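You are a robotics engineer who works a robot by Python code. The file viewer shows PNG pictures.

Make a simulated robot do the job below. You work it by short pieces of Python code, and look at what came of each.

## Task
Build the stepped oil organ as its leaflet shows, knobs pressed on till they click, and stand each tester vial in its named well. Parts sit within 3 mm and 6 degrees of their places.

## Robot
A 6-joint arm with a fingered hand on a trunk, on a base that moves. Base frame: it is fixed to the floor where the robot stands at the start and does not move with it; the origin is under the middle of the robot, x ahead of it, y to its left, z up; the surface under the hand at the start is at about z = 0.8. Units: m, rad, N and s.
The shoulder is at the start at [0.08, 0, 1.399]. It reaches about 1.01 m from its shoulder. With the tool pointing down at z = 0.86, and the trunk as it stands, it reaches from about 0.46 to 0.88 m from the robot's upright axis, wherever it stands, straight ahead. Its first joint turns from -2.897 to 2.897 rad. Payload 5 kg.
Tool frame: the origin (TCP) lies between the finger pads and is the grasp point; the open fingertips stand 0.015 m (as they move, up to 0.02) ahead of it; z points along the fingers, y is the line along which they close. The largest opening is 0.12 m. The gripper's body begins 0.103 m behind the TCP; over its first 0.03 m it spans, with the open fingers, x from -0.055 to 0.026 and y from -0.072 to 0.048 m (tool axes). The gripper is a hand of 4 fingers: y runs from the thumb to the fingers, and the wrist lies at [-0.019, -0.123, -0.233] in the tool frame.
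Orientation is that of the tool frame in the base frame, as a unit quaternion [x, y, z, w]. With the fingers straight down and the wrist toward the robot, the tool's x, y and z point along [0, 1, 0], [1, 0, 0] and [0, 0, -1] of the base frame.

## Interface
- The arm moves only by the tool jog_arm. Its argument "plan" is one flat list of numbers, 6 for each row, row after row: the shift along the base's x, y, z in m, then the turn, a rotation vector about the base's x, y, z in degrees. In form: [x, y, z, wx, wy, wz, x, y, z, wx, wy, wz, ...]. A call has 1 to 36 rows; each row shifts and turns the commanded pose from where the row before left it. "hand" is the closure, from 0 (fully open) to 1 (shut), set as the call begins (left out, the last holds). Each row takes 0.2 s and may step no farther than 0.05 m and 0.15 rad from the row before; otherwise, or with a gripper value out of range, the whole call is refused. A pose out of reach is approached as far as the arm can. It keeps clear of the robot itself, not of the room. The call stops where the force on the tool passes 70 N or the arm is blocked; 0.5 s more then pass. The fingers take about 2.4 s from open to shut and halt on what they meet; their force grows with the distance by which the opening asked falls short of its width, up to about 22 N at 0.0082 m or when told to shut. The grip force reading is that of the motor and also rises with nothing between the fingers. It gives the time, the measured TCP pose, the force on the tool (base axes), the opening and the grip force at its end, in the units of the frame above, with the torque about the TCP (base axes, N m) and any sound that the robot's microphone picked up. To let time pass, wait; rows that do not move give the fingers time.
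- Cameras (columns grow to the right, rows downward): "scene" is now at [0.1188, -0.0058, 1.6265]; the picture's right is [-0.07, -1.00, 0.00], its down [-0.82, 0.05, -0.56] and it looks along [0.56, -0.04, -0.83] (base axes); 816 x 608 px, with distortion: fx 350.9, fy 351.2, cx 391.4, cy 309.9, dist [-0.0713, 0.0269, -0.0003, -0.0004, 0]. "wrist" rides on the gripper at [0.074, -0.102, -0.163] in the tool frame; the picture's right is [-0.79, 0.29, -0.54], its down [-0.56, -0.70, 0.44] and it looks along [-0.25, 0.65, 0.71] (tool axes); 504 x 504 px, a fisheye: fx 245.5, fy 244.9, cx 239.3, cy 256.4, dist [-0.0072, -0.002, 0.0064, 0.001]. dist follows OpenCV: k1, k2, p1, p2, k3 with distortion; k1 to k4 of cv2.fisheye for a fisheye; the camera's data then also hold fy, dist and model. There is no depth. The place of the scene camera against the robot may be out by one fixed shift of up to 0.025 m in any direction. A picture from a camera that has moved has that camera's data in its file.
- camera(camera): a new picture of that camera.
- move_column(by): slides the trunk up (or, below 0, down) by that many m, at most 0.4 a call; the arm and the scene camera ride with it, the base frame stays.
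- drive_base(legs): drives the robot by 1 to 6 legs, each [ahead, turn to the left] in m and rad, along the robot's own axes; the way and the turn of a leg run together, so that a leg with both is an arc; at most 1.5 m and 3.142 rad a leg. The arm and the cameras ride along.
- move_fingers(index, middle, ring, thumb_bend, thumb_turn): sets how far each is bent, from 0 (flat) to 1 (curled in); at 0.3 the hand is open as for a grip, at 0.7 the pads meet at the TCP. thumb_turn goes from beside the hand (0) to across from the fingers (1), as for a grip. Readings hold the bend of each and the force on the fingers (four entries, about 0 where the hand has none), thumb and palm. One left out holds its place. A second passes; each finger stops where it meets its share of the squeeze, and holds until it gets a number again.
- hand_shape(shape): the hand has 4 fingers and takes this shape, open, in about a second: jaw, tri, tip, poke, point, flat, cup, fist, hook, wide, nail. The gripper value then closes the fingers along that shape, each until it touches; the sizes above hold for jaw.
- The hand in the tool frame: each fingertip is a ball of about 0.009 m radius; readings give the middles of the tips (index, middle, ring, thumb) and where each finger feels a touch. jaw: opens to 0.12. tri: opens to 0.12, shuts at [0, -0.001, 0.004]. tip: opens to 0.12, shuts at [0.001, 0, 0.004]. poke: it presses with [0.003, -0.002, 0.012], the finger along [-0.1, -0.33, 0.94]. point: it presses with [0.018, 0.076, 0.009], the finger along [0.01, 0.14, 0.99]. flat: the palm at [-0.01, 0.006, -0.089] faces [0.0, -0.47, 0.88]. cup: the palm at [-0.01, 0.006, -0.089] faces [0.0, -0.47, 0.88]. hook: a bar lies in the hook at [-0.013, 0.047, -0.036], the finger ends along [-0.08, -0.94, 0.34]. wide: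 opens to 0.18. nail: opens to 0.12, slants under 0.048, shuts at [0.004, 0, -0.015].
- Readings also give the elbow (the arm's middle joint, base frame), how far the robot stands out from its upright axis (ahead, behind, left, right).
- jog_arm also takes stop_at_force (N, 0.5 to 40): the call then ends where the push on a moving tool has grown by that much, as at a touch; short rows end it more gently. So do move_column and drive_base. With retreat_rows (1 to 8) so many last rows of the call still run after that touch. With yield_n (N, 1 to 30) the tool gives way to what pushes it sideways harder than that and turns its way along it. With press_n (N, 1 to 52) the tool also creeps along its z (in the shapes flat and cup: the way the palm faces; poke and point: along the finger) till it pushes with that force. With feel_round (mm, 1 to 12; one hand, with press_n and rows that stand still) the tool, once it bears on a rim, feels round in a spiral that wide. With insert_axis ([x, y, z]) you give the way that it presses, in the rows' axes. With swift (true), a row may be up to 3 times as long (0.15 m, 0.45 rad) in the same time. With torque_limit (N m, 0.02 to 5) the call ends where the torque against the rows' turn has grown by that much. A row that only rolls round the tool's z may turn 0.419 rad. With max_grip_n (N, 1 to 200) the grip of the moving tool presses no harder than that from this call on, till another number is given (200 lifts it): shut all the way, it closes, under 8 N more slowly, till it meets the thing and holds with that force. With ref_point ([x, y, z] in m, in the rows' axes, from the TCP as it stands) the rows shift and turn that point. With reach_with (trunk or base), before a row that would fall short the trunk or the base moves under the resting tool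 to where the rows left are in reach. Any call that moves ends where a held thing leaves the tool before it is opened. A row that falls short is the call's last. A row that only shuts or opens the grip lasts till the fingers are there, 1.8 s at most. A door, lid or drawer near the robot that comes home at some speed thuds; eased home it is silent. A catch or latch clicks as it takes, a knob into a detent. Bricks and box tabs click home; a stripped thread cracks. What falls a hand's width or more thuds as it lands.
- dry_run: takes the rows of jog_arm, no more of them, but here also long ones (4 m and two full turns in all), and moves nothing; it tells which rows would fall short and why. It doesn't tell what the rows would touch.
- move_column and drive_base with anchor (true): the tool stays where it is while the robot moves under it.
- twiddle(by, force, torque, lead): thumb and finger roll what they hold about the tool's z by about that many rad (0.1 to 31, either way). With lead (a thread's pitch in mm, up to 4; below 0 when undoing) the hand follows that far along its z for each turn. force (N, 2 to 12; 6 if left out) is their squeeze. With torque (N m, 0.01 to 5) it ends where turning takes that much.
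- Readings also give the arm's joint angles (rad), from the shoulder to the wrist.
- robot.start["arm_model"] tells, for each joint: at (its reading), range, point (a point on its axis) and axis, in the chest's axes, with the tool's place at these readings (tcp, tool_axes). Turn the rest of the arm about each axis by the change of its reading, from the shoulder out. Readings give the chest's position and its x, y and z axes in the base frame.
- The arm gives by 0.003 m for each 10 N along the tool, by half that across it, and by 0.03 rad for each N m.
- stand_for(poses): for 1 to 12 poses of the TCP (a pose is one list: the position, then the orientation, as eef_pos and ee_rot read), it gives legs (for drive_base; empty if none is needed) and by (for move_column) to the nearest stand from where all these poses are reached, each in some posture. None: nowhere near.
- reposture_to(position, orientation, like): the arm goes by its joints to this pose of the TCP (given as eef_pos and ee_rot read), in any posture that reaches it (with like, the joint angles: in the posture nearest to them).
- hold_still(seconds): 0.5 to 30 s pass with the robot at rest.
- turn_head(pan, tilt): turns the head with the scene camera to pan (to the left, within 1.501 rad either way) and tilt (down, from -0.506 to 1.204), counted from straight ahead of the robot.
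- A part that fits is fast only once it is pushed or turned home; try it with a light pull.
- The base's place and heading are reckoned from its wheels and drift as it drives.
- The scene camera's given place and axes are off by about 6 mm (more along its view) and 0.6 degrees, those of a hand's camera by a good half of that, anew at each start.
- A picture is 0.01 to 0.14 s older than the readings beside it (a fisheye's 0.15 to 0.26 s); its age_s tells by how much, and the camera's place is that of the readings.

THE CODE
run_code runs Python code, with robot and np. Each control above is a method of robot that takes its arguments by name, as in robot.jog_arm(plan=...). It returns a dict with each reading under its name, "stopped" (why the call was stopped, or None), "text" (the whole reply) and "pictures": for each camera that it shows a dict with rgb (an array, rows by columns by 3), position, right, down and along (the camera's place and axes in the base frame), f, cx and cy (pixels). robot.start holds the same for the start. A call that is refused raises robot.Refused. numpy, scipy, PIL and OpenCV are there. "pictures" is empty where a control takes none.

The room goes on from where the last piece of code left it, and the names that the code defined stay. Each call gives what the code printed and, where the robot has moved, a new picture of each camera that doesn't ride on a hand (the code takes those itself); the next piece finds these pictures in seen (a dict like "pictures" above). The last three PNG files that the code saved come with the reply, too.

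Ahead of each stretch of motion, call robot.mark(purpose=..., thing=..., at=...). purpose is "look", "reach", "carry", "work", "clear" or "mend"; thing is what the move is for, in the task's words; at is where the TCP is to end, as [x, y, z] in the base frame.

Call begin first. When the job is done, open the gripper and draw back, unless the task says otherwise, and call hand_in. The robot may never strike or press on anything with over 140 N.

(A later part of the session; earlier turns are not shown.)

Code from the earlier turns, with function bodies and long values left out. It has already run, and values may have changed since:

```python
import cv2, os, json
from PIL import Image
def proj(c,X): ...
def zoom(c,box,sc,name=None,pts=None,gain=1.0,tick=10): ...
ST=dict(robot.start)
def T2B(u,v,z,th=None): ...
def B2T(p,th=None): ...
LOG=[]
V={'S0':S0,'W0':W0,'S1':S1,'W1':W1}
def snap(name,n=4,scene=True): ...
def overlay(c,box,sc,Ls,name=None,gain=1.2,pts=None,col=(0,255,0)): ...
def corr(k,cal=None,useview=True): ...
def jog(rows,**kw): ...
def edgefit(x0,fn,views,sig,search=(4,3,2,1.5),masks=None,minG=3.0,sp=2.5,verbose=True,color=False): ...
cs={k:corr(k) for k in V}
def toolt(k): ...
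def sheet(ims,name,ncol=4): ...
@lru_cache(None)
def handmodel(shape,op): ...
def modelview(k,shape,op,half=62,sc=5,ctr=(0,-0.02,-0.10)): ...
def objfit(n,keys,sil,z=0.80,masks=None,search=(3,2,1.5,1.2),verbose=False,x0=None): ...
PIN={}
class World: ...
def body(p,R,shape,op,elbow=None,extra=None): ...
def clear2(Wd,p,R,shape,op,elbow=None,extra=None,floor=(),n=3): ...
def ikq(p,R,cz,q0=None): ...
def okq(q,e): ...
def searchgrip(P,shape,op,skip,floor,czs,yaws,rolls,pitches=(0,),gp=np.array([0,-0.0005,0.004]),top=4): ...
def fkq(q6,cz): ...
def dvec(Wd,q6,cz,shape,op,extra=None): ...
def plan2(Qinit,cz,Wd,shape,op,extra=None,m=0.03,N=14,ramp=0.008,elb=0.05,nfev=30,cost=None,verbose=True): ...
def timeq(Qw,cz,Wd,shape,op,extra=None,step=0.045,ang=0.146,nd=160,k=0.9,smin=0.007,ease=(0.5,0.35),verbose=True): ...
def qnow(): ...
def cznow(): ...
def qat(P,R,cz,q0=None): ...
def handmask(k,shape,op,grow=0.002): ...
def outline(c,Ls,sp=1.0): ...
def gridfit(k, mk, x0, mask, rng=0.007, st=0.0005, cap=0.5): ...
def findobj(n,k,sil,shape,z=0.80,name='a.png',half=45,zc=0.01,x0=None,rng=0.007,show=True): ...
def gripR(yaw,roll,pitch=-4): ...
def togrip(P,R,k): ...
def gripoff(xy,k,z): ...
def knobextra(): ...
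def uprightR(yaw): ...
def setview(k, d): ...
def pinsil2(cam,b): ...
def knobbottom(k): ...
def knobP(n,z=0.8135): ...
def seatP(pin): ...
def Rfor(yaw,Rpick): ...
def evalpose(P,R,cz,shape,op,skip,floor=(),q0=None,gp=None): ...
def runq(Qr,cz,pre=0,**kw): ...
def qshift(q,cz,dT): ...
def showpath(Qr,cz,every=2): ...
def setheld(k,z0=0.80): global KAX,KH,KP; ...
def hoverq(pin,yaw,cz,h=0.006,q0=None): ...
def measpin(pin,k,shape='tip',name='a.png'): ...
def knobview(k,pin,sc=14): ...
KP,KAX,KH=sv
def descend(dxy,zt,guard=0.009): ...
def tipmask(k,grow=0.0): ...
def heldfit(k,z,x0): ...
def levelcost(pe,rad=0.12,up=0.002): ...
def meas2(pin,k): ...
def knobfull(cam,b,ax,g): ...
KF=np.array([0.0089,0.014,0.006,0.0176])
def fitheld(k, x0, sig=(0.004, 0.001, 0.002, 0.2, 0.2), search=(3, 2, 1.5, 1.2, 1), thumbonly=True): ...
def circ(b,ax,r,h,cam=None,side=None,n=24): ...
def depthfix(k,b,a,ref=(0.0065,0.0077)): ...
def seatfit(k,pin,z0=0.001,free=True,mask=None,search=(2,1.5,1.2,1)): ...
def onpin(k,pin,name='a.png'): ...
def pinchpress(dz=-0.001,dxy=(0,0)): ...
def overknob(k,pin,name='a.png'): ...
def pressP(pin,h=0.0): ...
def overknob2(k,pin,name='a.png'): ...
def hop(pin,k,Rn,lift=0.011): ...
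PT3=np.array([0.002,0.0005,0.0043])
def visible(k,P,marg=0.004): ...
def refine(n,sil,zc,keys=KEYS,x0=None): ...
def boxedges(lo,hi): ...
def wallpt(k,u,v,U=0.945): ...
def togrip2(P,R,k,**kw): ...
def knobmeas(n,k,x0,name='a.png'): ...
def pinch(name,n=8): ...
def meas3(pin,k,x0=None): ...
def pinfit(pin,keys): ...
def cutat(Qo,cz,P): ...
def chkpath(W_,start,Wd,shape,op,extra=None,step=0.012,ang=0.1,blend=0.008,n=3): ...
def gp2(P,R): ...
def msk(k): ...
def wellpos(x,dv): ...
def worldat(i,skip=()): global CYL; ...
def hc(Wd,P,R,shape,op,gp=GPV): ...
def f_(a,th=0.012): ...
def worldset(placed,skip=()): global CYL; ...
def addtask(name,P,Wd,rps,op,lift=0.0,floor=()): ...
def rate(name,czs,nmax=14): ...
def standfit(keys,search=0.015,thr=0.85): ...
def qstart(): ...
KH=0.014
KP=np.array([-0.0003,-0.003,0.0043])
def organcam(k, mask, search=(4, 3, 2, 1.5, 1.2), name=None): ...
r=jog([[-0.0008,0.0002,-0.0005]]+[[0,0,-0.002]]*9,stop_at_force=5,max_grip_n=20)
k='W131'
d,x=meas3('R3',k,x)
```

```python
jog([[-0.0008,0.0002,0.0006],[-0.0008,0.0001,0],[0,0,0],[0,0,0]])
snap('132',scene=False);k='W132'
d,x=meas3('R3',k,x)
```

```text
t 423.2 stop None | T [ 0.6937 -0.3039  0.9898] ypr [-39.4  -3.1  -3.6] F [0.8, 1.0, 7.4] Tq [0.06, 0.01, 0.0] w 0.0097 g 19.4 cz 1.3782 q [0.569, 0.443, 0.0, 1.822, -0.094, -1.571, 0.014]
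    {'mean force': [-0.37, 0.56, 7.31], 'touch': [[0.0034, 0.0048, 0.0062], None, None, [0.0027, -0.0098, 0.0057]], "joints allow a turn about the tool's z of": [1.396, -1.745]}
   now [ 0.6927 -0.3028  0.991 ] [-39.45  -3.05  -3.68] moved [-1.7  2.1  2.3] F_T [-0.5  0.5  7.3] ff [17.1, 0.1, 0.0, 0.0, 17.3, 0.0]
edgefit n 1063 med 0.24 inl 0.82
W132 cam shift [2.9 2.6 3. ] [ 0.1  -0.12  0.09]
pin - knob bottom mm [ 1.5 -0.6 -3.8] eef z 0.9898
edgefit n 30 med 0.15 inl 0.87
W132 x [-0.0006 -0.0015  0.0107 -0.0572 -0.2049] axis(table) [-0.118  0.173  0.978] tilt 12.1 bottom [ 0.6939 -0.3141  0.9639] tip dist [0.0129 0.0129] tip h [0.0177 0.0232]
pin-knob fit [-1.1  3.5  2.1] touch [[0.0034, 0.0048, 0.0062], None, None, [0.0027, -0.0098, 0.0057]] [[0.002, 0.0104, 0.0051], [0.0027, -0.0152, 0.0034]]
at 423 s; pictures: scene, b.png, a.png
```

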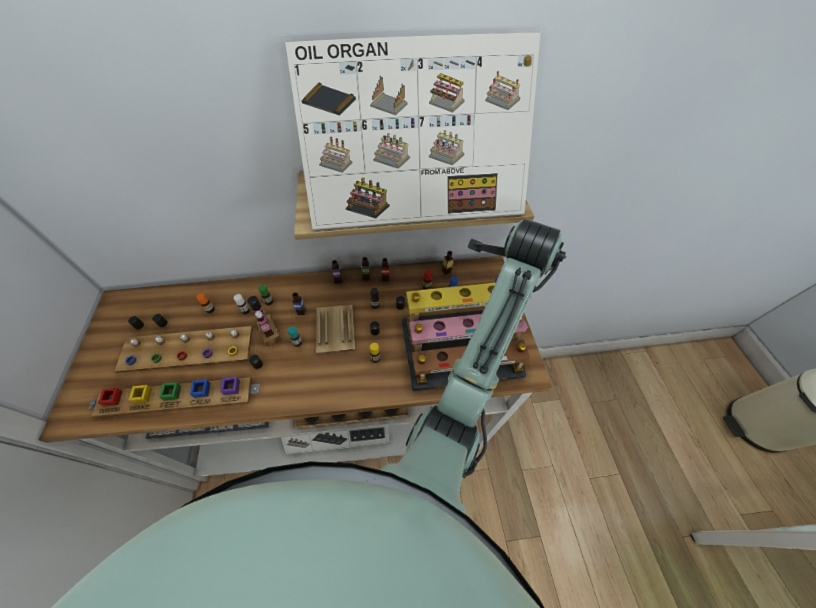

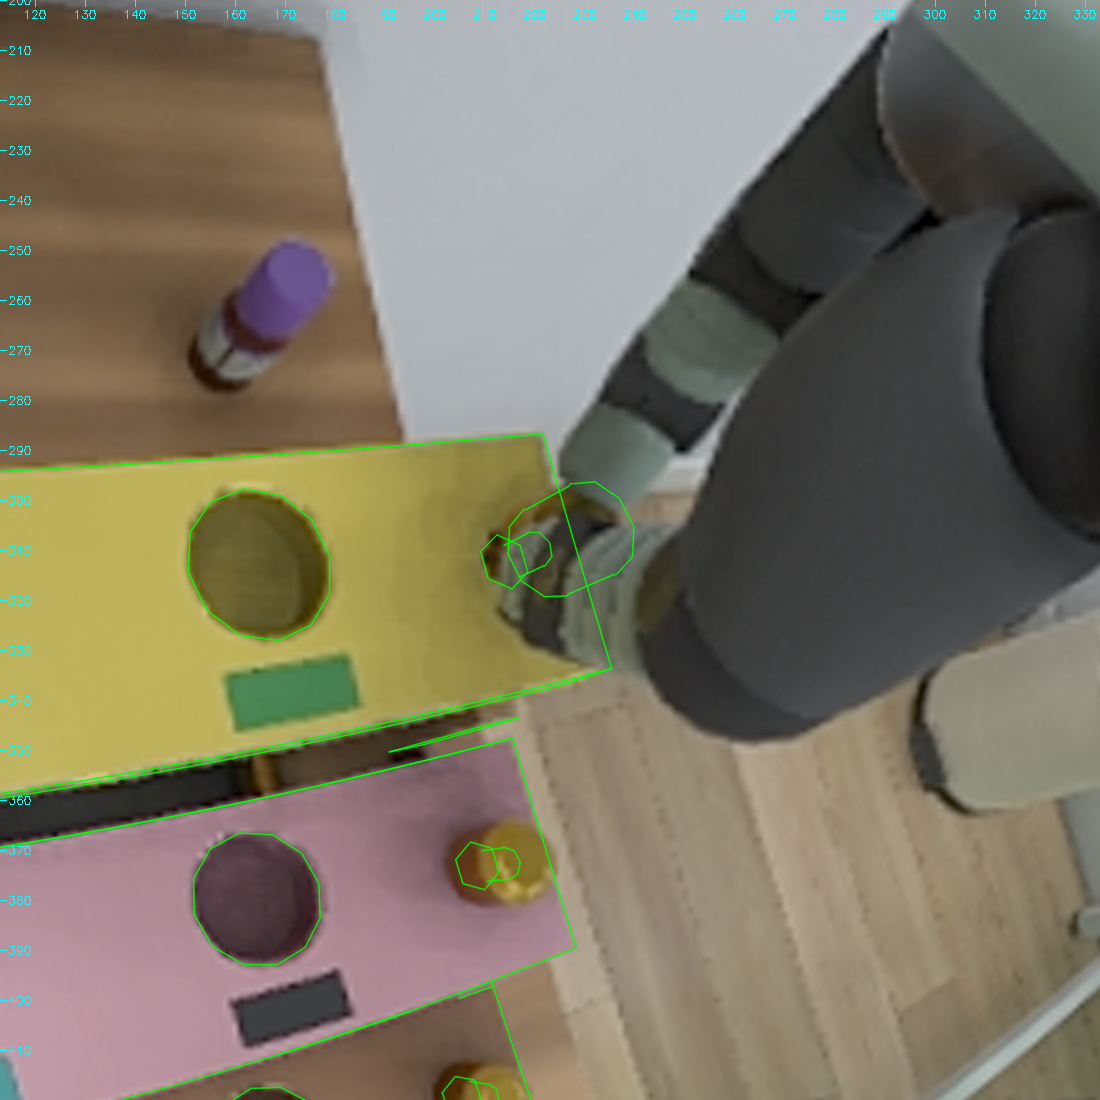

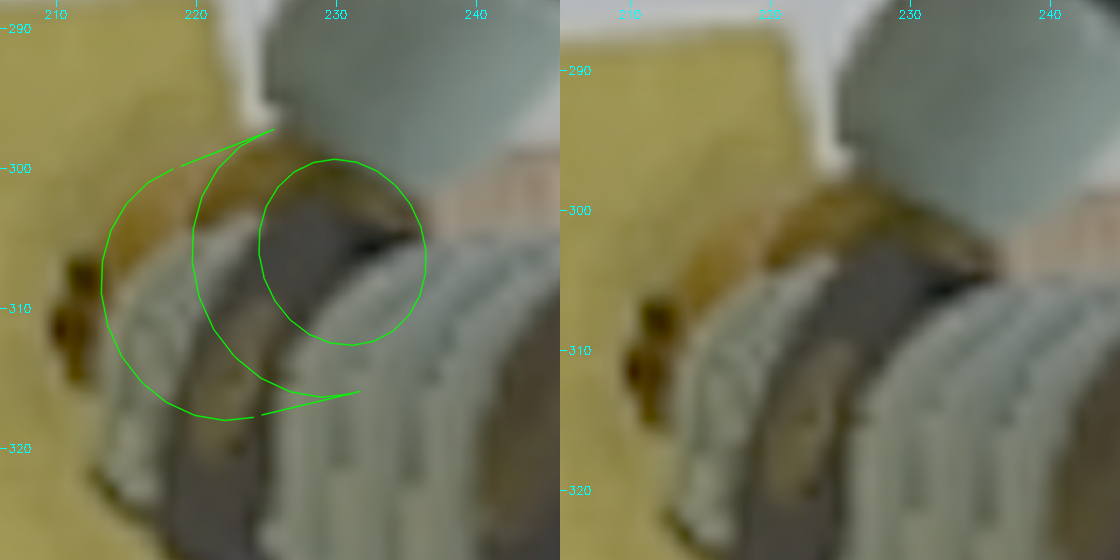

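```python
print(KF, KP, KAX, KH)
for kk in V:
    if kk[0]=='W' and 'st' in V[kk] and V[kk]['st']['time_s']>235: print(kk,V[kk]['st']['time_s'],B2T(V[kk]['st']['eef_pos']).round(4),V[kk]['st']['gripper_width'],V[kk]['st']['ft_force'],end=' | ')
print()
```

```text
[0.0089 0.014  0.006  0.0176] [-0.0003 -0.003   0.0043] [-0.0655  0.0529 -0.9965] 0.014
W70 235.4 [0.6413 0.2358 0.8175] 0.0152 [0.0, -0.3, -0.2] | W71 239.0 [ 0.5537 -0.07    0.9106] 0.0145 [0.2, 0.9, 0.1] | W72 240.3 [ 0.5738 -0.0687  0.9056] 0.0145 [0.5, -0.3, 1.2] | W73 242.3 [ 0.5736 -0.0674  0.8953] 0.0145 [0.9, 1.2, 0.0] | W74 253.2 [0.8445 0.4334 0.8835] 0.0327 [0.5, -0.8, -0.4] | W75 255.3 [0.8463 0.4356 0.8183] 0.0327 [-0.2, 0.4, 0.7] | W76 257.2 [0.8448 0.4361 0.8168] 0.011 [-0.6, 1.2, 0.2] | W77 262.9 [ 0.6331 -0.0673  0.9498] 0.011 [-0.7, 0.3, -0.2] | W78 264.4 [ 0.6345 -0.0684  0.9455] 0.01 [0.3, 0.4, 2.2] | W79 265.1 [ 0.6326 -0.0678  0.9456] 0.0101 [0.8, 0.4, 0.1] | W80 267.2 [ 0.6307 -0.0667  0.9358] 0.01 [0.2, -0.6, 0.8] | W81 278.6 [0.8933 0.4979 0.8798] 0.0331 [0.7, -0.6, 0.2] | W82 280.6 [0.8928 0.4968 0.8191] 0.0331 [0.2, -0.4, 0.1] | W83 281.3 [0.8942 0.4988 0.8174] 0.0331 [0.1, 0.1, -0.3] | W84 282.8 [0.8939 0.4988 0.817 ] 0.0142 [0.3, 0.0, 0.5] | W85 288.9 [ 0.6944 -0.0676  0.9872] 0.0106 [-0.7, 0.2, -0.7] | W86 289.8 [ 0.6952 -0.0745  0.9879] 0.0127 [0.2, 0.3, 0.2] | W87 291.7 [ 0.6935 -0.0722  0.9782] 0.013 [-0.6, 0.4, 0.1] | W88 293.7 [ 0.6957 -0.0748  0.9742] 0.011 [3.6, -4.5, 1.3] | W88b 293.7 [ 0.6957 -0.0748  0.9742] 0.011 [3.6, -4.5, 1.3] | W89 295.0 [ 0.6953 -0.0729  0.9782] 0.032 [-0.1, 0.0, -0.2] | W90 296.3 [ 0.6917 -0.0666  0.9766] 0.0319 [0.2, 0.1, -0.6] | W91 299.2 [ 0.6914 -0.0665  0.9748] 0.0153 [-0.1, -0.4, 1.2] | W92 300.9 [ 0.6918 -0.066   0.9745] 0.0148 [0.8, -0.8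, 2.1] | W93 302.6 [ 0.6934 -0.0678  0.9818] 0.0143 [0.5, 0.3, -0.7] | W94 304.5 [ 0.6925 -0.0678  0.9744] 0.0135 [0.4, -0.4, 1.6] | W95 305.6 [ 0.6922 -0.0671  0.9894] 0.0133 [-1.0, -0.3, -0.4] | W96 308.2 [ 0.6927 -0.0684  0.9734] 0.0112 [0.7, 0.1, 0.8] | W97 310.0 [ 0.6933 -0.0678  0.9736] 0.0123 [0.0, -0.5, 21.7] | W98 312.9 [ 0.6927 -0.0674  0.9909] 0.028 [-0.1, 0.0, 0.4] | W99 314.2 [ 0.6937 -0.0684  0.9919] 0.0015 [0.3, -0.5, -1.0] | W100 316.3 [ 0.6874 -0.0701  0.99  ] 0.0 [-0.5, 0.0, 0.0] | W101 318.2 [ 0.6305 -0.0689  0.9557] 0.0 [-0.2, 1.1, 0.3] | W102 324.1 [ 0.6323 -0.0705  0.9486] 0.0 [2.0, 0.6, 3.2] | W103 325.9 [ 0.5716 -0.0709  0.9168] 0.0 [0.2, -0.4, 0.0] | W104 331.9 [ 0.5755 -0.0709  0.9085] 0.0 [0.1, 0.6, 2.3] | W105 338.3 [ 0.8391 -0.0287  0.8502] 0.0296 [-0.2, -0.2, -0.1] | W106 339.6 [ 0.8389 -0.0273  0.8209] 0.0296 [0.9, 0.3, -0.9] | W107 340.3 [ 0.839  -0.0298  0.817 ] 0.0296 [0.0, 0.0, 0.3] | W108 342.0 [ 0.8389 -0.0296  0.8168] 0.0111 [0.0, -0.4, -0.3] | W109 348.6 [ 0.5786 -0.3051  0.9101] 0.0118 [0.0, -0.1, -0.7] | W110 349.2 [ 0.5788 -0.304   0.9058] 0.0118 [1.3, -0.1, -0.1] | W111 351.4 [ 0.5767 -0.304   0.8959] 0.0103 [0.3, -0.2, 1.8] | W112 352.9 [ 0.5783 -0.3047  0.8992] 0.0102 [0.0, -0.6, -4.0] | W113 353.9 [ 0.5779 -0.3039  0.9   ] 0.0199 [0.2, 0.2, 0.5] | W114 353.9 [ 0.5779 -0.3039  0.9   ] 0.029 [0.2, 0.2, 0.5] | W115 359.2 [ 0.8014 -0.1164  0.8635] 0.0289 [-0.4, 0.3, -0.1] | W116 361.0 [ 0.7932 -0.1445  0.8232] 0.0289 [0.9, 0.1, 0.5] | W117 362.1 [ 0.7928 -0.1472  0.8174] 0.0289 [0.6, 0.2, 0.2] | W118 363.6 [ 0.7928 -0.1458  0.8168] 0.0135 [0.0, -0.6, -0.7] | W119 370.4 [ 0.6357 -0.3073  0.9508] 0.0136 [-0.3, 0.3, -0.9] | W120 371.1 [ 0.6354 -0.3047  0.9491] 0.0136 [0.7, 0.0, -1.0] | W121 373.8 [ 0.6351 -0.3043  0.9361] 0.0126 [-0.9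, 0.6, 1.1] | W122 408.4 [ 0.5975 -0.3855  1.0181] 0.0318 [-0.4, 0.9, -0.1] | W123 411.3 [ 0.8592 -0.3201  0.8499] 0.0318 [-0.4, -0.1, -0.6] | W124 412.6 [ 0.8614 -0.3228  0.8223] 0.0318 [-0.8, -0.1, 0.1] | W125 413.4 [ 0.8653 -0.3214  0.8178] 0.0318 [-1.1, -0.3, -0.5] | W126 415.3 [ 0.8652 -0.3214  0.8177] 0.0145 [-0.3, 0.8, 0.0] | W127 416.1 [ 0.8639 -0.3215  0.8265] 0.0144 [0.7, -0.4, -1.2] | W128 419.6 [ 0.6896 -0.3064  0.9886] 0.0146 [-0.5, 0.6, -0.2] | W129 420.0 [ 0.6959 -0.3029  0.9899] 0.0146 [-0.6, -0.5, -1.3] | W129b 420.0 [ 0.6959 -0.3029  0.9899] 0.0146 [-0.6, -0.5, -1.3] | W130 420.7 [ 0.6954 -0.3043  0.9875] 0.0146 [0.3, -0.5, 0.1] | W131 422.3 [ 0.6944 -0.3042  0.9893] 0.0112 [-0.4, 0.4, 3.4] | W132 423.2 [ 0.6937 -0.3039  0.9898] 0.0097 [0.8, 1.0, 7.4] | 
at 423 s; pictures: none, as the robot has not moved
```

```python
ims=[]
for kk,pin in (('W72','L1'),('W78','L2'),('W79','L2'),('W110','R1'),('W120','R2'),('W130','R3'),('W131','R3'),('W132','R3')):
    im=zoom(V[kk],(203,287,243,327),10,gain=1.7);cv2.putText(im,kk,(300,390),0,0.7,(0,0,255),2)
    c=cs[kk]
    for h,col in ((0,(0,255,0)),(-0.009,(255,0,255))):
        u=proj(c,T2B(*(PIN[pin]+[0,0,h])));cv2.drawMarker(im,(int((u[0]-203)*10),int((u[1]-287)*10)),col,0,9,1)
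    ims.append(im)
sheet(ims,'a.png',4)
print(PIN)
Image.fromarray(zoom(V['W132'],(200,285,245,330),22,gain=2.0)).save('b.png')
```

```text
{'L1': array([ 0.5753, -0.0729,  0.8857]), 'L2': array([ 0.6339, -0.0725,  0.926 ]), 'L3': array([ 0.6927, -0.0727,  0.966 ]), 'R1': array([ 0.5764, -0.3108,  0.8857]), 'R2': array([ 0.6347, -0.3105,  0.926 ]), 'R3': array([ 0.6928, -0.3106,  0.966 ])}
at 423 s; pictures: a.png, b.png
```

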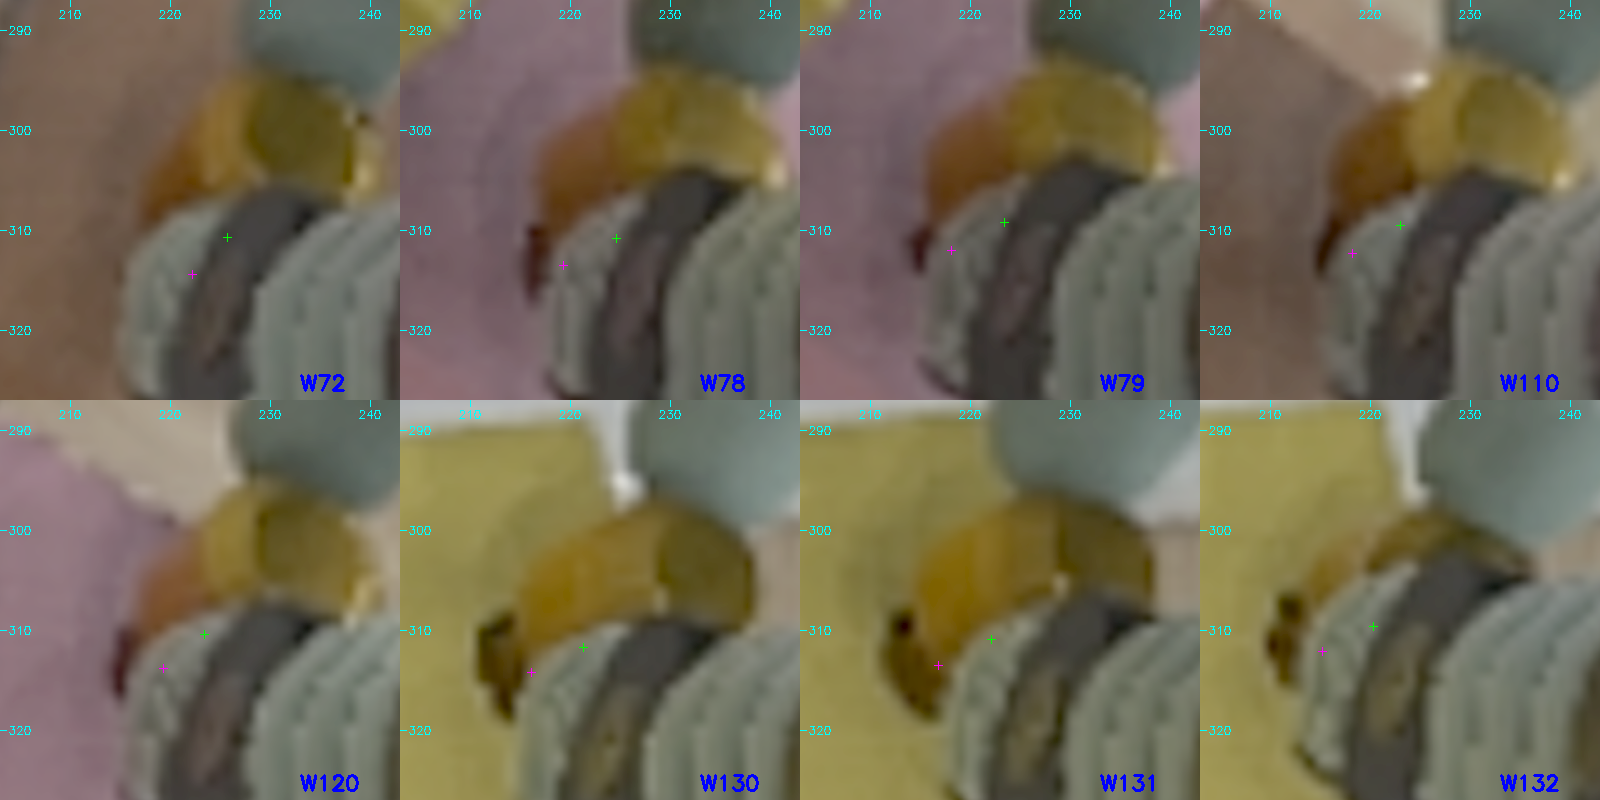

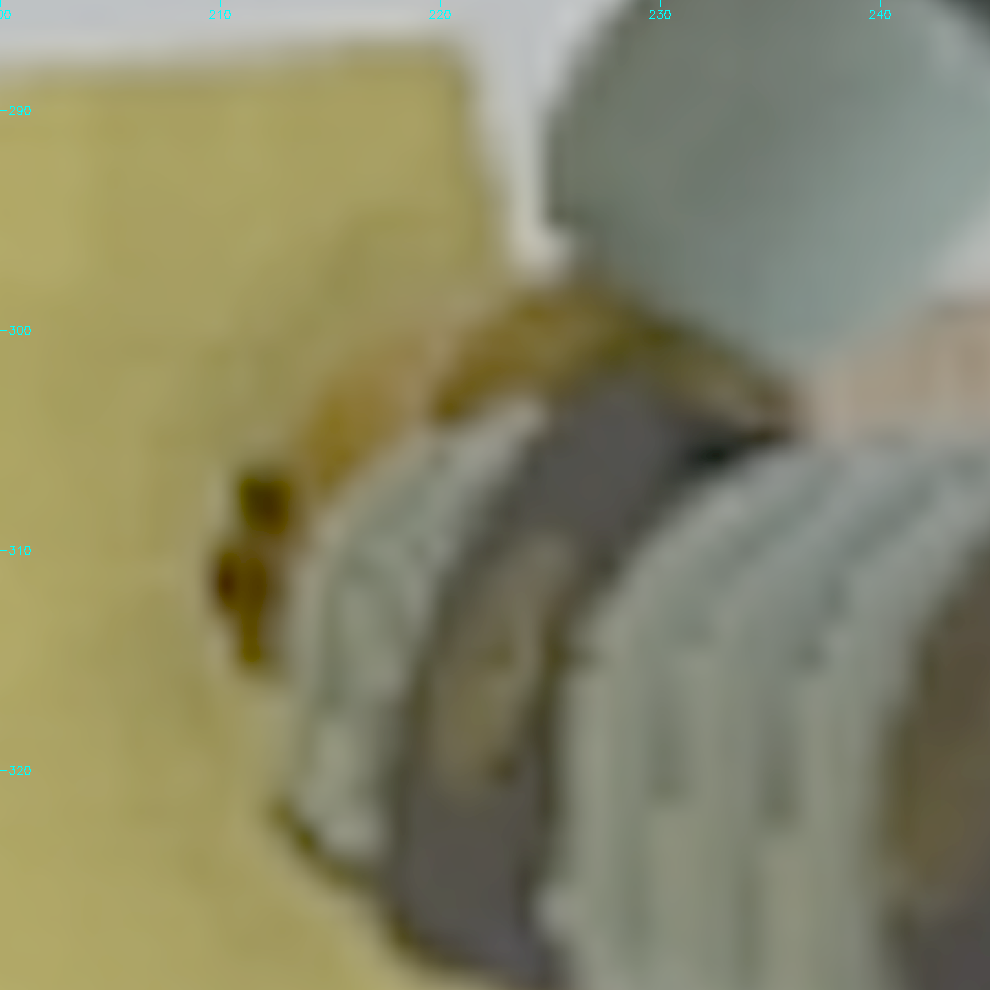

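```python
robot.mark(purpose='mend',thing='brass knob',at=[float(v) for v in ST['eef_pos']])
jog([[0,0,0]]*3,max_grip_n=6)
snap('133',scene=False);k='W133'
d,x133=meas3('R3',k,x)
```

```text
t 424.3 stop None | T [ 0.6936 -0.3037  0.9899] ypr [-39.4  -3.   -3.5] F [0.8, -0.2, 5.3] Tq [0.01, -0.03, -0.01] w 0.0126 g 6.9 cz 1.3781 q [0.571, 0.445, 0.0, 1.82, -0.094, -1.571, 0.014]
    {'mean force': [0.25, 0.69, 6.27], 'touch': [[0.0018, 0.0048, 0.0055], None, None, [0.0023, -0.0099, 0.0054]], "joints allow a turn about the tool's z of": [1.396, -1.745]}
   now [ 0.6931 -0.3056  0.9905] [-39.37  -2.99  -3.63] moved [ 0.3 -2.8 -0.5] F_T [0.1 0.7 6.3] ff [6.3, 0.1, 0.0, 0.0, 6.9, 0.0]
edgefit n 1058 med 0.28 inl 0.82
W133 cam shift [ 2.8 -0.6  3.1] [ 0.22 -0.19  0.17]
pin - knob bottom mm [ 1.5 -0.7 -3.4] eef z 0.9899
edgefit n 34 med 0.24 inl 0.85
W133 x [-0.0009 -0.0014  0.0096 -0.0174 -0.2002] axis(table) [-0.138  0.141  0.98 ] tilt 11.4 bottom [ 0.6942 -0.3138  0.9645] tip dist [0.0141 0.0141] tip h [0.0172 0.0228]
pin-knob fit [-1.3  3.2  1.5] touch [[0.0018, 0.0048, 0.0055], None, None, [0.0023, -0.0099, 0.0054]] [[0.0025, 0.0117, 0.0043], [0.0021, -0.0162, 0.0028]]
at 424 s; pictures: scene, b.png, a.png
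```

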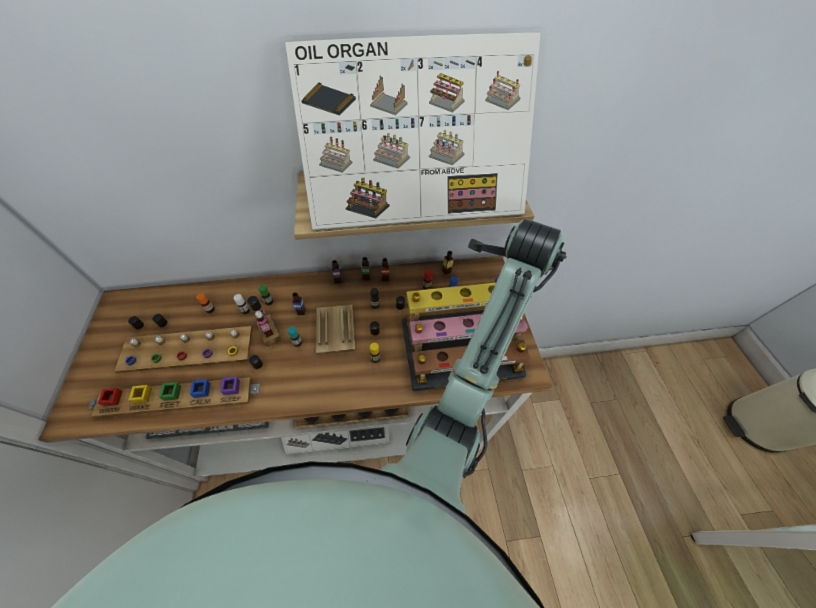

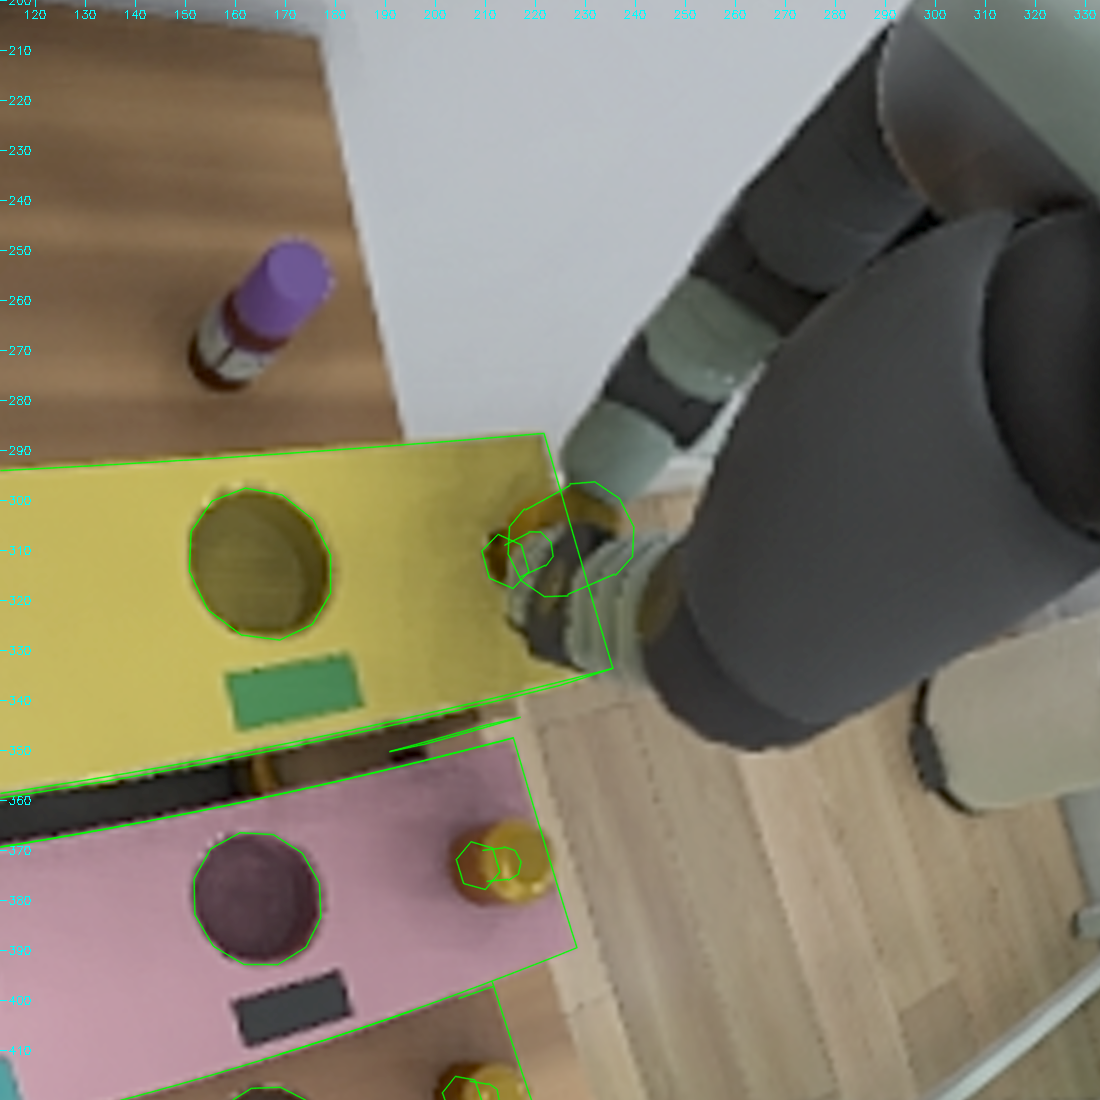

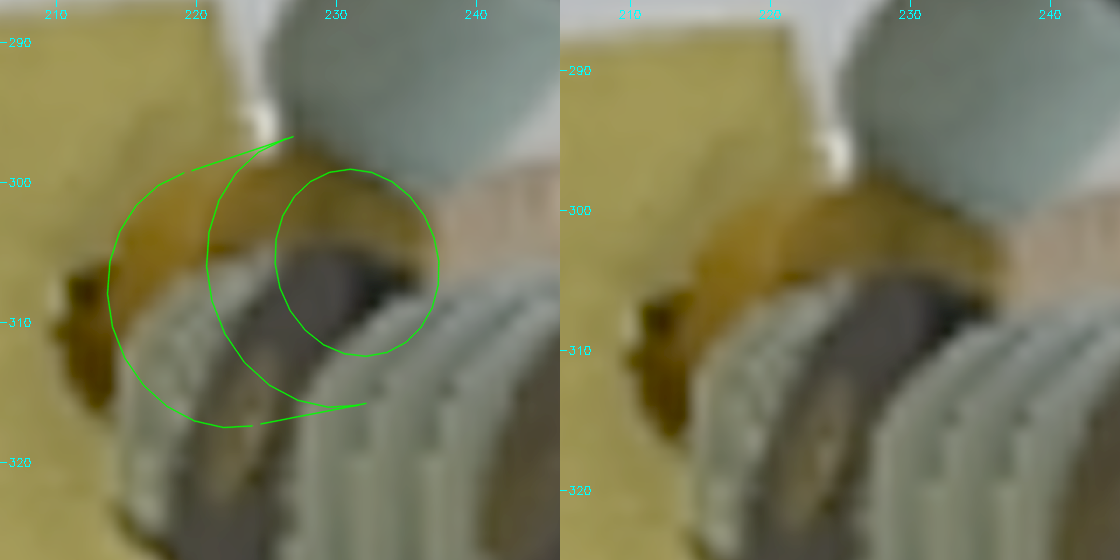

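```python
jog([[0,0,0.0012],[0,0,0.0012],[-0.0005,0.0011,0],[-0.0006,0.0011,0],[0,0,0],[0,0,0]])
snap('134',scene=False);k='W134'
d,x134=meas3('R3',k,x133)
```

```text
t 426.0 stop None | T [ 0.692  -0.3034  0.9907] ypr [-39.4  -2.8  -3.7] F [-0.4, -0.7, -0.1] Tq [0.02, 0.02, 0.0] w 0.0113 g 4.8 cz 1.3796 q [0.569, 0.442, 0.0, 1.829, -0.096, -1.578, 0.014]
    {'mean force': [-0.11, 0.21, 0.38], 'touch': [None, None, None, [0.0024, -0.0097, 0.0105]], "joints allow a turn about the tool's z of": [1.396, -1.745]}
   now [ 0.6911 -0.3024  0.99  ] [-39.42  -2.82  -3.65] moved [-2.   3.2 -0.5] F_T [-0.1  0.2  0.4] ff [0.1, 0.0, 0.0, 0.0, 0.4, 0.0]
edgefit n 1074 med 0.28 inl 0.81
W134 cam shift [2.4 2.3 2. ] [ 0.14 -0.11  0.14]
pin - knob bottom mm [ 2.8 -1.3 -3.9] eef z 0.9907
edgefit n 28 med 0.16 inl 0.93
W134 x [-0.0024 -0.0014  0.0096  0.3114 -0.2173] axis(table) [-0.34  -0.095  0.936] tilt 20.6 bottom [ 0.6947 -0.3111  0.9658] tip dist [0.0127 0.0136] tip h [0.0172 0.022 ]
pin-knob fit [-1.9  0.5  0.2] touch [None, None, None, [0.0024, -0.0097, 0.0105]] [[0.0034, 0.0079, 0.0024], [0.0012, -0.0146, 0.0018]]
at 426 s; pictures: scene, b.png, a.png
```

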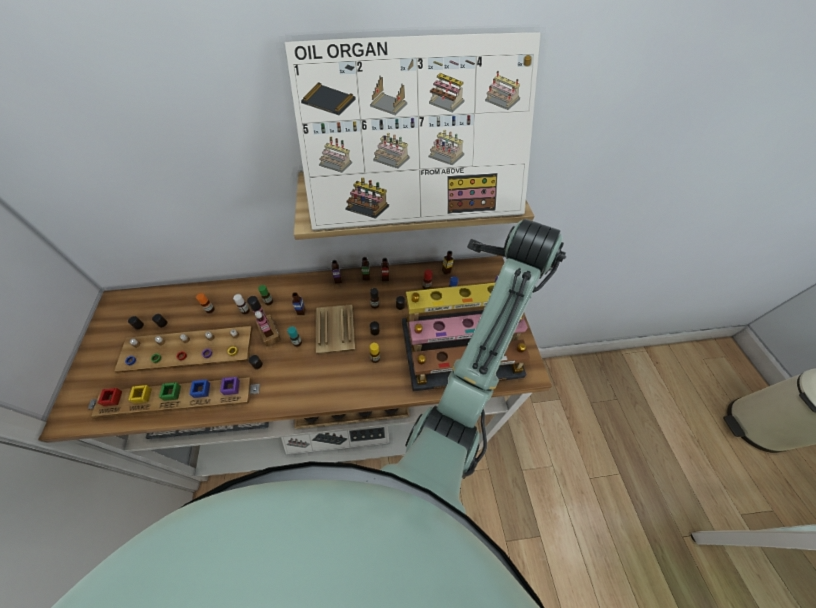

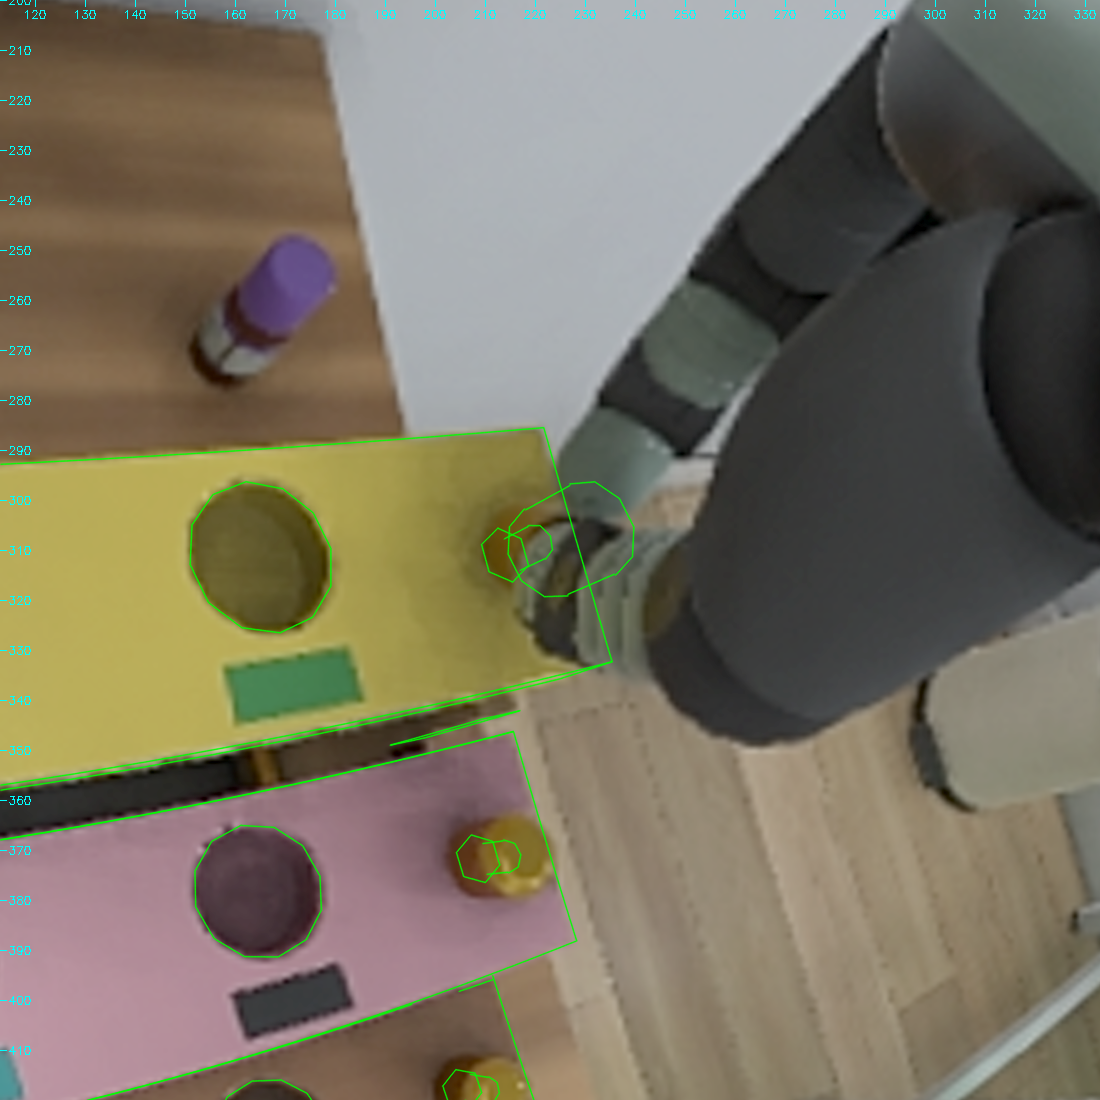

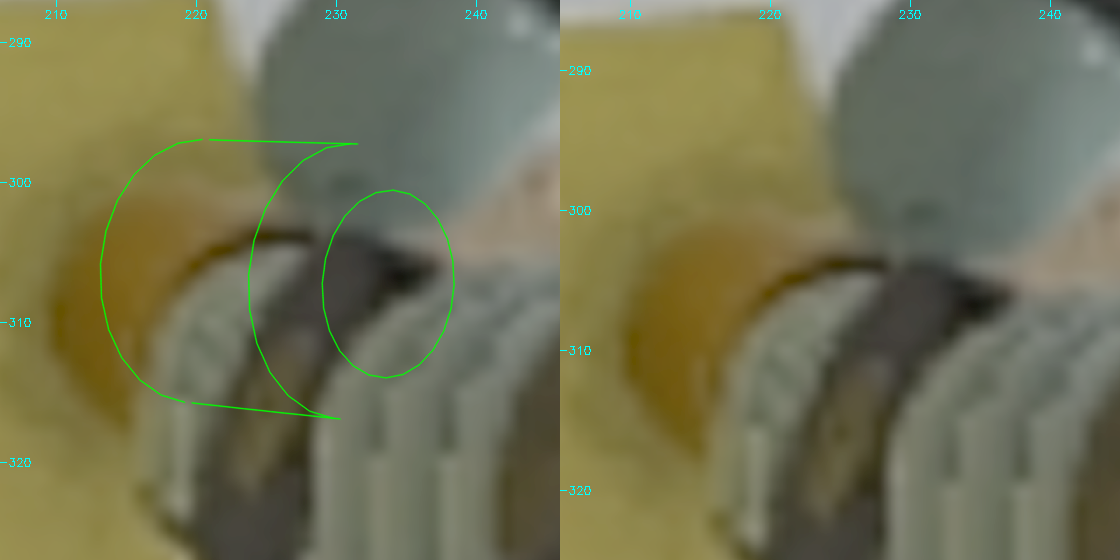

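```python
k='W134';c=cs[k];p,R=toolt(k)
ft=np.array(V[k]['st']['fingertips']);tch=np.array(V[k]['st']['touch'][3])
print('touch rel pin top',((B2T(p+R@tch)-PIN['R3'])*1000).round(1),'tips',[((B2T(p+R@f)-PIN['R3'])*1000).round(1) for f in ft[::3]])
ims=[zoom(V[k],(203,290,243,330),12,gain=1.8)]
for dz,tl in ((-0.006,(0,0)),(-0.0045,(-0.15,0.0)),(-0.003,(-0.3,0.1)),(-0.003,(-0.3,0.3)),(-0.002,(-0.4,0.0))):
    a=np.r_[tl,1.0];a/=np.linalg.norm(a)
    b=PIN['R3']+[0,0,dz]-a*0+np.r_[tl,0]*dz/2
    ims.append(overlay(c,(203,290,243,330),12,knobfull(c['position'],T2B(*b),T2B(*a),KF),gain=1.8))
sheet(ims,'a.png',3)
```

```text
touch rel pin top [-6.2  7.1 11.2] tips [array([ 8. , -2.7, 20.1]), array([-10.7,  10. ,  19.7])]
at 426 s; pictures: a.png
```

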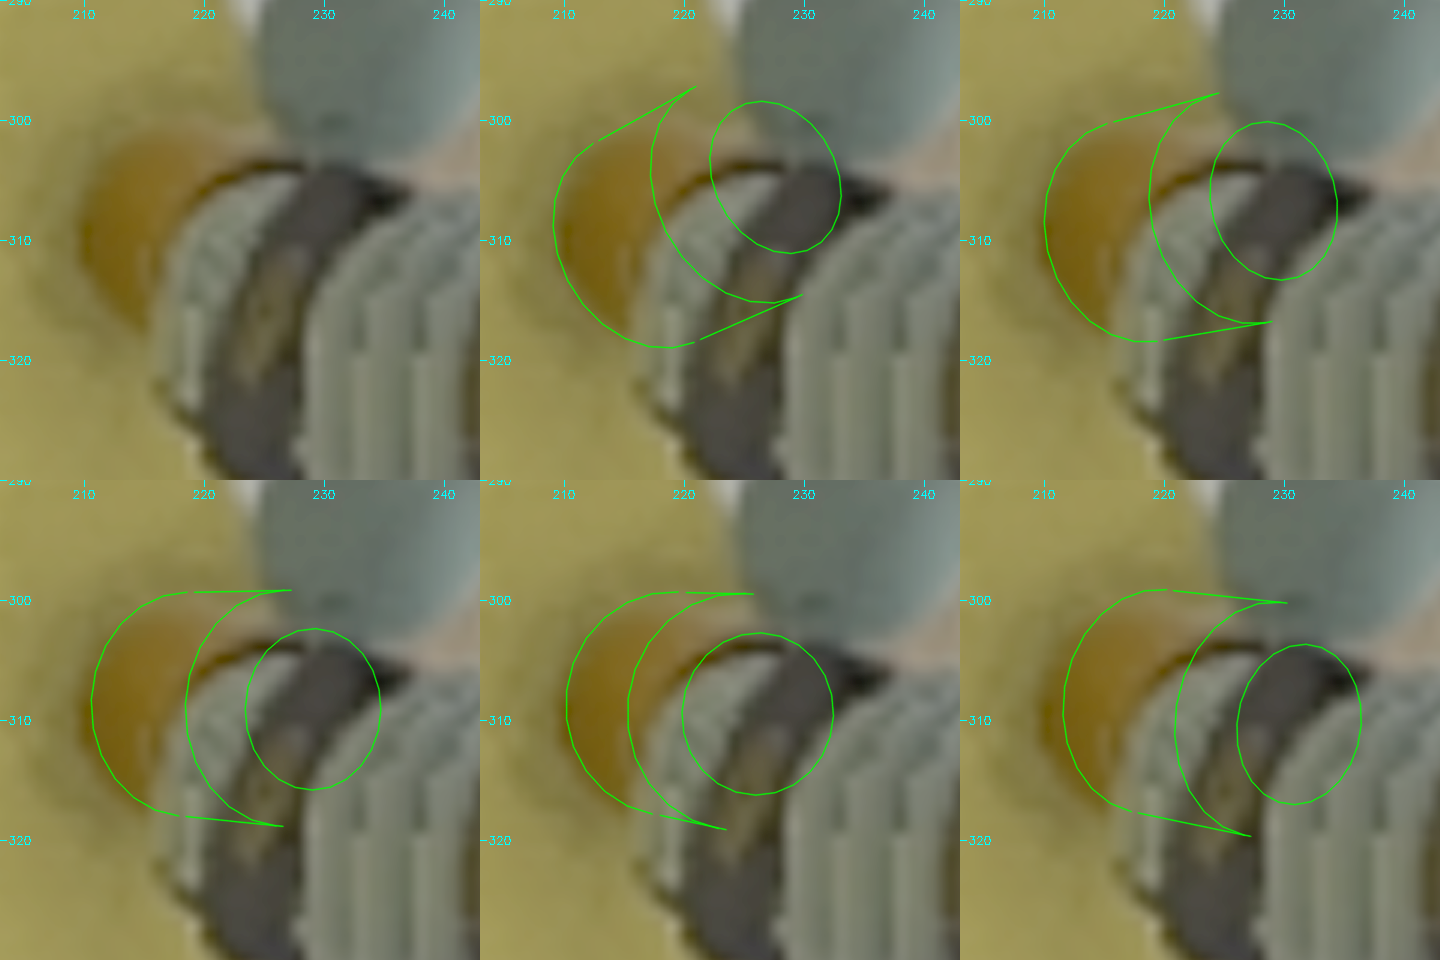

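```python
def kpose(x):
    a=np.r_[x[3],x[4],np.sqrt(1-x[3]**2-x[4]**2)];return PIN['R3']+x[:3],a
def kfn(x,kk):
    b,a=kpose(x);return knobfull(cs[kk]['position'],T2B(*b),T2B(*a),KF)
m=np.zeros((504,504),np.uint8)
cv2.fillPoly(m,[np.array([(215,318),(216,313),(218,309),(221,306),(225,304.6),(229,304),(228,301),(224,297),(224,285),(250,285),(250,330),(215,330)]).round().astype(np.int32)],1)
ims=[zoom(V[k],(203,290,243,330),12,gain=1.8)]
for x0 in ([0,0,-0.003,-0.45,0.29],[0,0,-0.003,-0.5,0.1],[0,0,-0.002,-0.4,0.4]):
    xx=edgefit(np.array(x0),kfn,{k:c},[0.001,0.001,0.002,0.15,0.15],search=(2,1.5,1.2,1),sp=0.7,masks={k:m>0},verbose=True)
    b,a=kpose(xx);t=B2T(p+R@tch)-b;print(xx.round(4),'touch h %.4f r %.4f'%(t@a,np.linalg.norm(np.cross(t,a))))
    ims.append(overlay(c,(203,290,243,330),12,kfn(xx,k),gain=1.8))
sheet(ims,'a.png',2)
print(PT3,LOG[133]['fingertips'][::3],LOG[134]['fingertips'][::3])
```

```text
edgefit n 63 med 0.16 inl 0.86
[ 0.0006  0.0003 -0.0037 -0.4825  0.2116] touch h 0.0174 r 0.0035
edgefit n 44 med 0.18 inl 0.89
[ 0.0007 -0.     -0.0036 -0.5256  0.329 ] touch h 0.0176 r 0.0029
edgefit n 67 med 0.16 inl 0.85
[ 0.0005  0.0002 -0.0037 -0.4884  0.2386] touch h 0.0175 r 0.0033
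[0.002  0.0005 0.0043] [[0.003, 0.0044, 0.0048], [-0.0012, -0.0078, 0.0028]] [[0.0036, 0.0041, 0.0055], [-0.0011, -0.0088, 0.004]]
at 426 s; pictures: a.png
```

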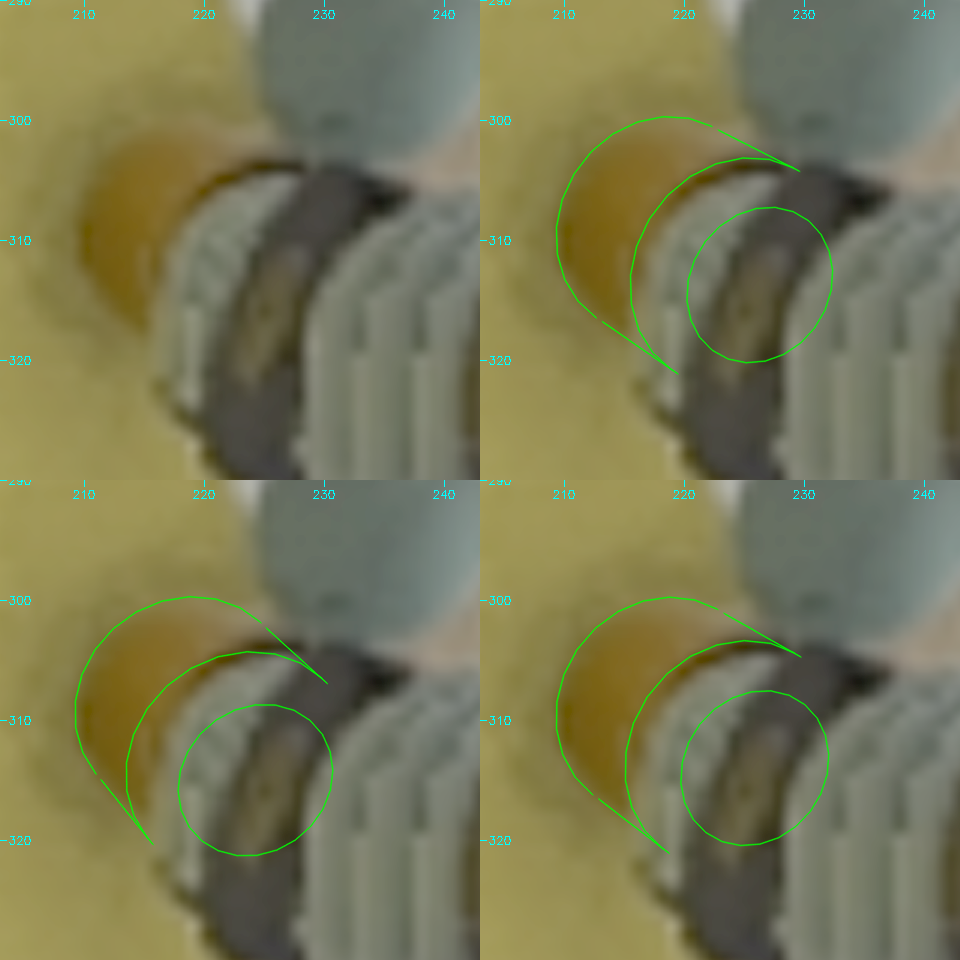

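```python
r=jog([[0.0013,-0.0006,0.0003]]*4+[[0,0,0]],stop_at_force=3)
print(r.get('heard'))
snap('135',scene=False);k='W135'
cs[k]=corr(k);m=handmask(k,'tip',round(V[k]['st']['gripper_width'],3));m[285:325,205:246]=True;organcam(k,m)
p,R=toolt(k);ft=np.array(V[k]['st']['fingertips'])
print('tips',[((B2T(p+R@f)-PIN['R3'])*1000).round(1) for f in ft[::3]],[None if t is None else ((B2T(p+R@t)-PIN['R3'])*1000).round(1) for t in V[k]['st'].get('touch',[None])])
sheet([zoom(V[k],(200,287,243,330),14,gain=1.8),overlay(cs[k],(200,287,243,330),14,kfn(np.array([0,0,-0.008,0,0]),k),gain=1.8)],'a.png',2)
```

```text
t 427.8 stop stopped in row 5: the held thing left the tool; the commanded pose is now the measured one | T [ 0.6977 -0.3045  0.9914] ypr [-39.4  -2.8  -3.7] F [1.4, -0.2, -0.1] Tq [-0.01, 0.0, -0.01] w 0.0069 g 6.5 cz 1.3796 q [0.565, 0.456, 0.0, 1.808, -0.098, -1.571, 0.017]
    {"joints allow a turn about the tool's z of": [1.396, -1.745], 'stopped in row 5': 'the held thing left the tool; the commanded pose is now the measured one'}
   now [ 0.6979 -0.3046  0.9916] [-39.4   -2.96  -3.68] moved [ 6.9 -2.2  1.6] F_T [ 1.4  0.1 -0.1] ff [0.1, 0.0, 0.0, 0.0, 0.1, 0.0]
None
edgefit n 1028 med 0.21 inl 0.89
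W135 cam shift [3.5 2.4 2.4] [ 0.12 -0.03  0.17]
tips [array([10.2, -2.6, 20.4]), array([-3. ,  4.8, 21.5])] [None]
at 428 s; pictures: scene, a.png
```

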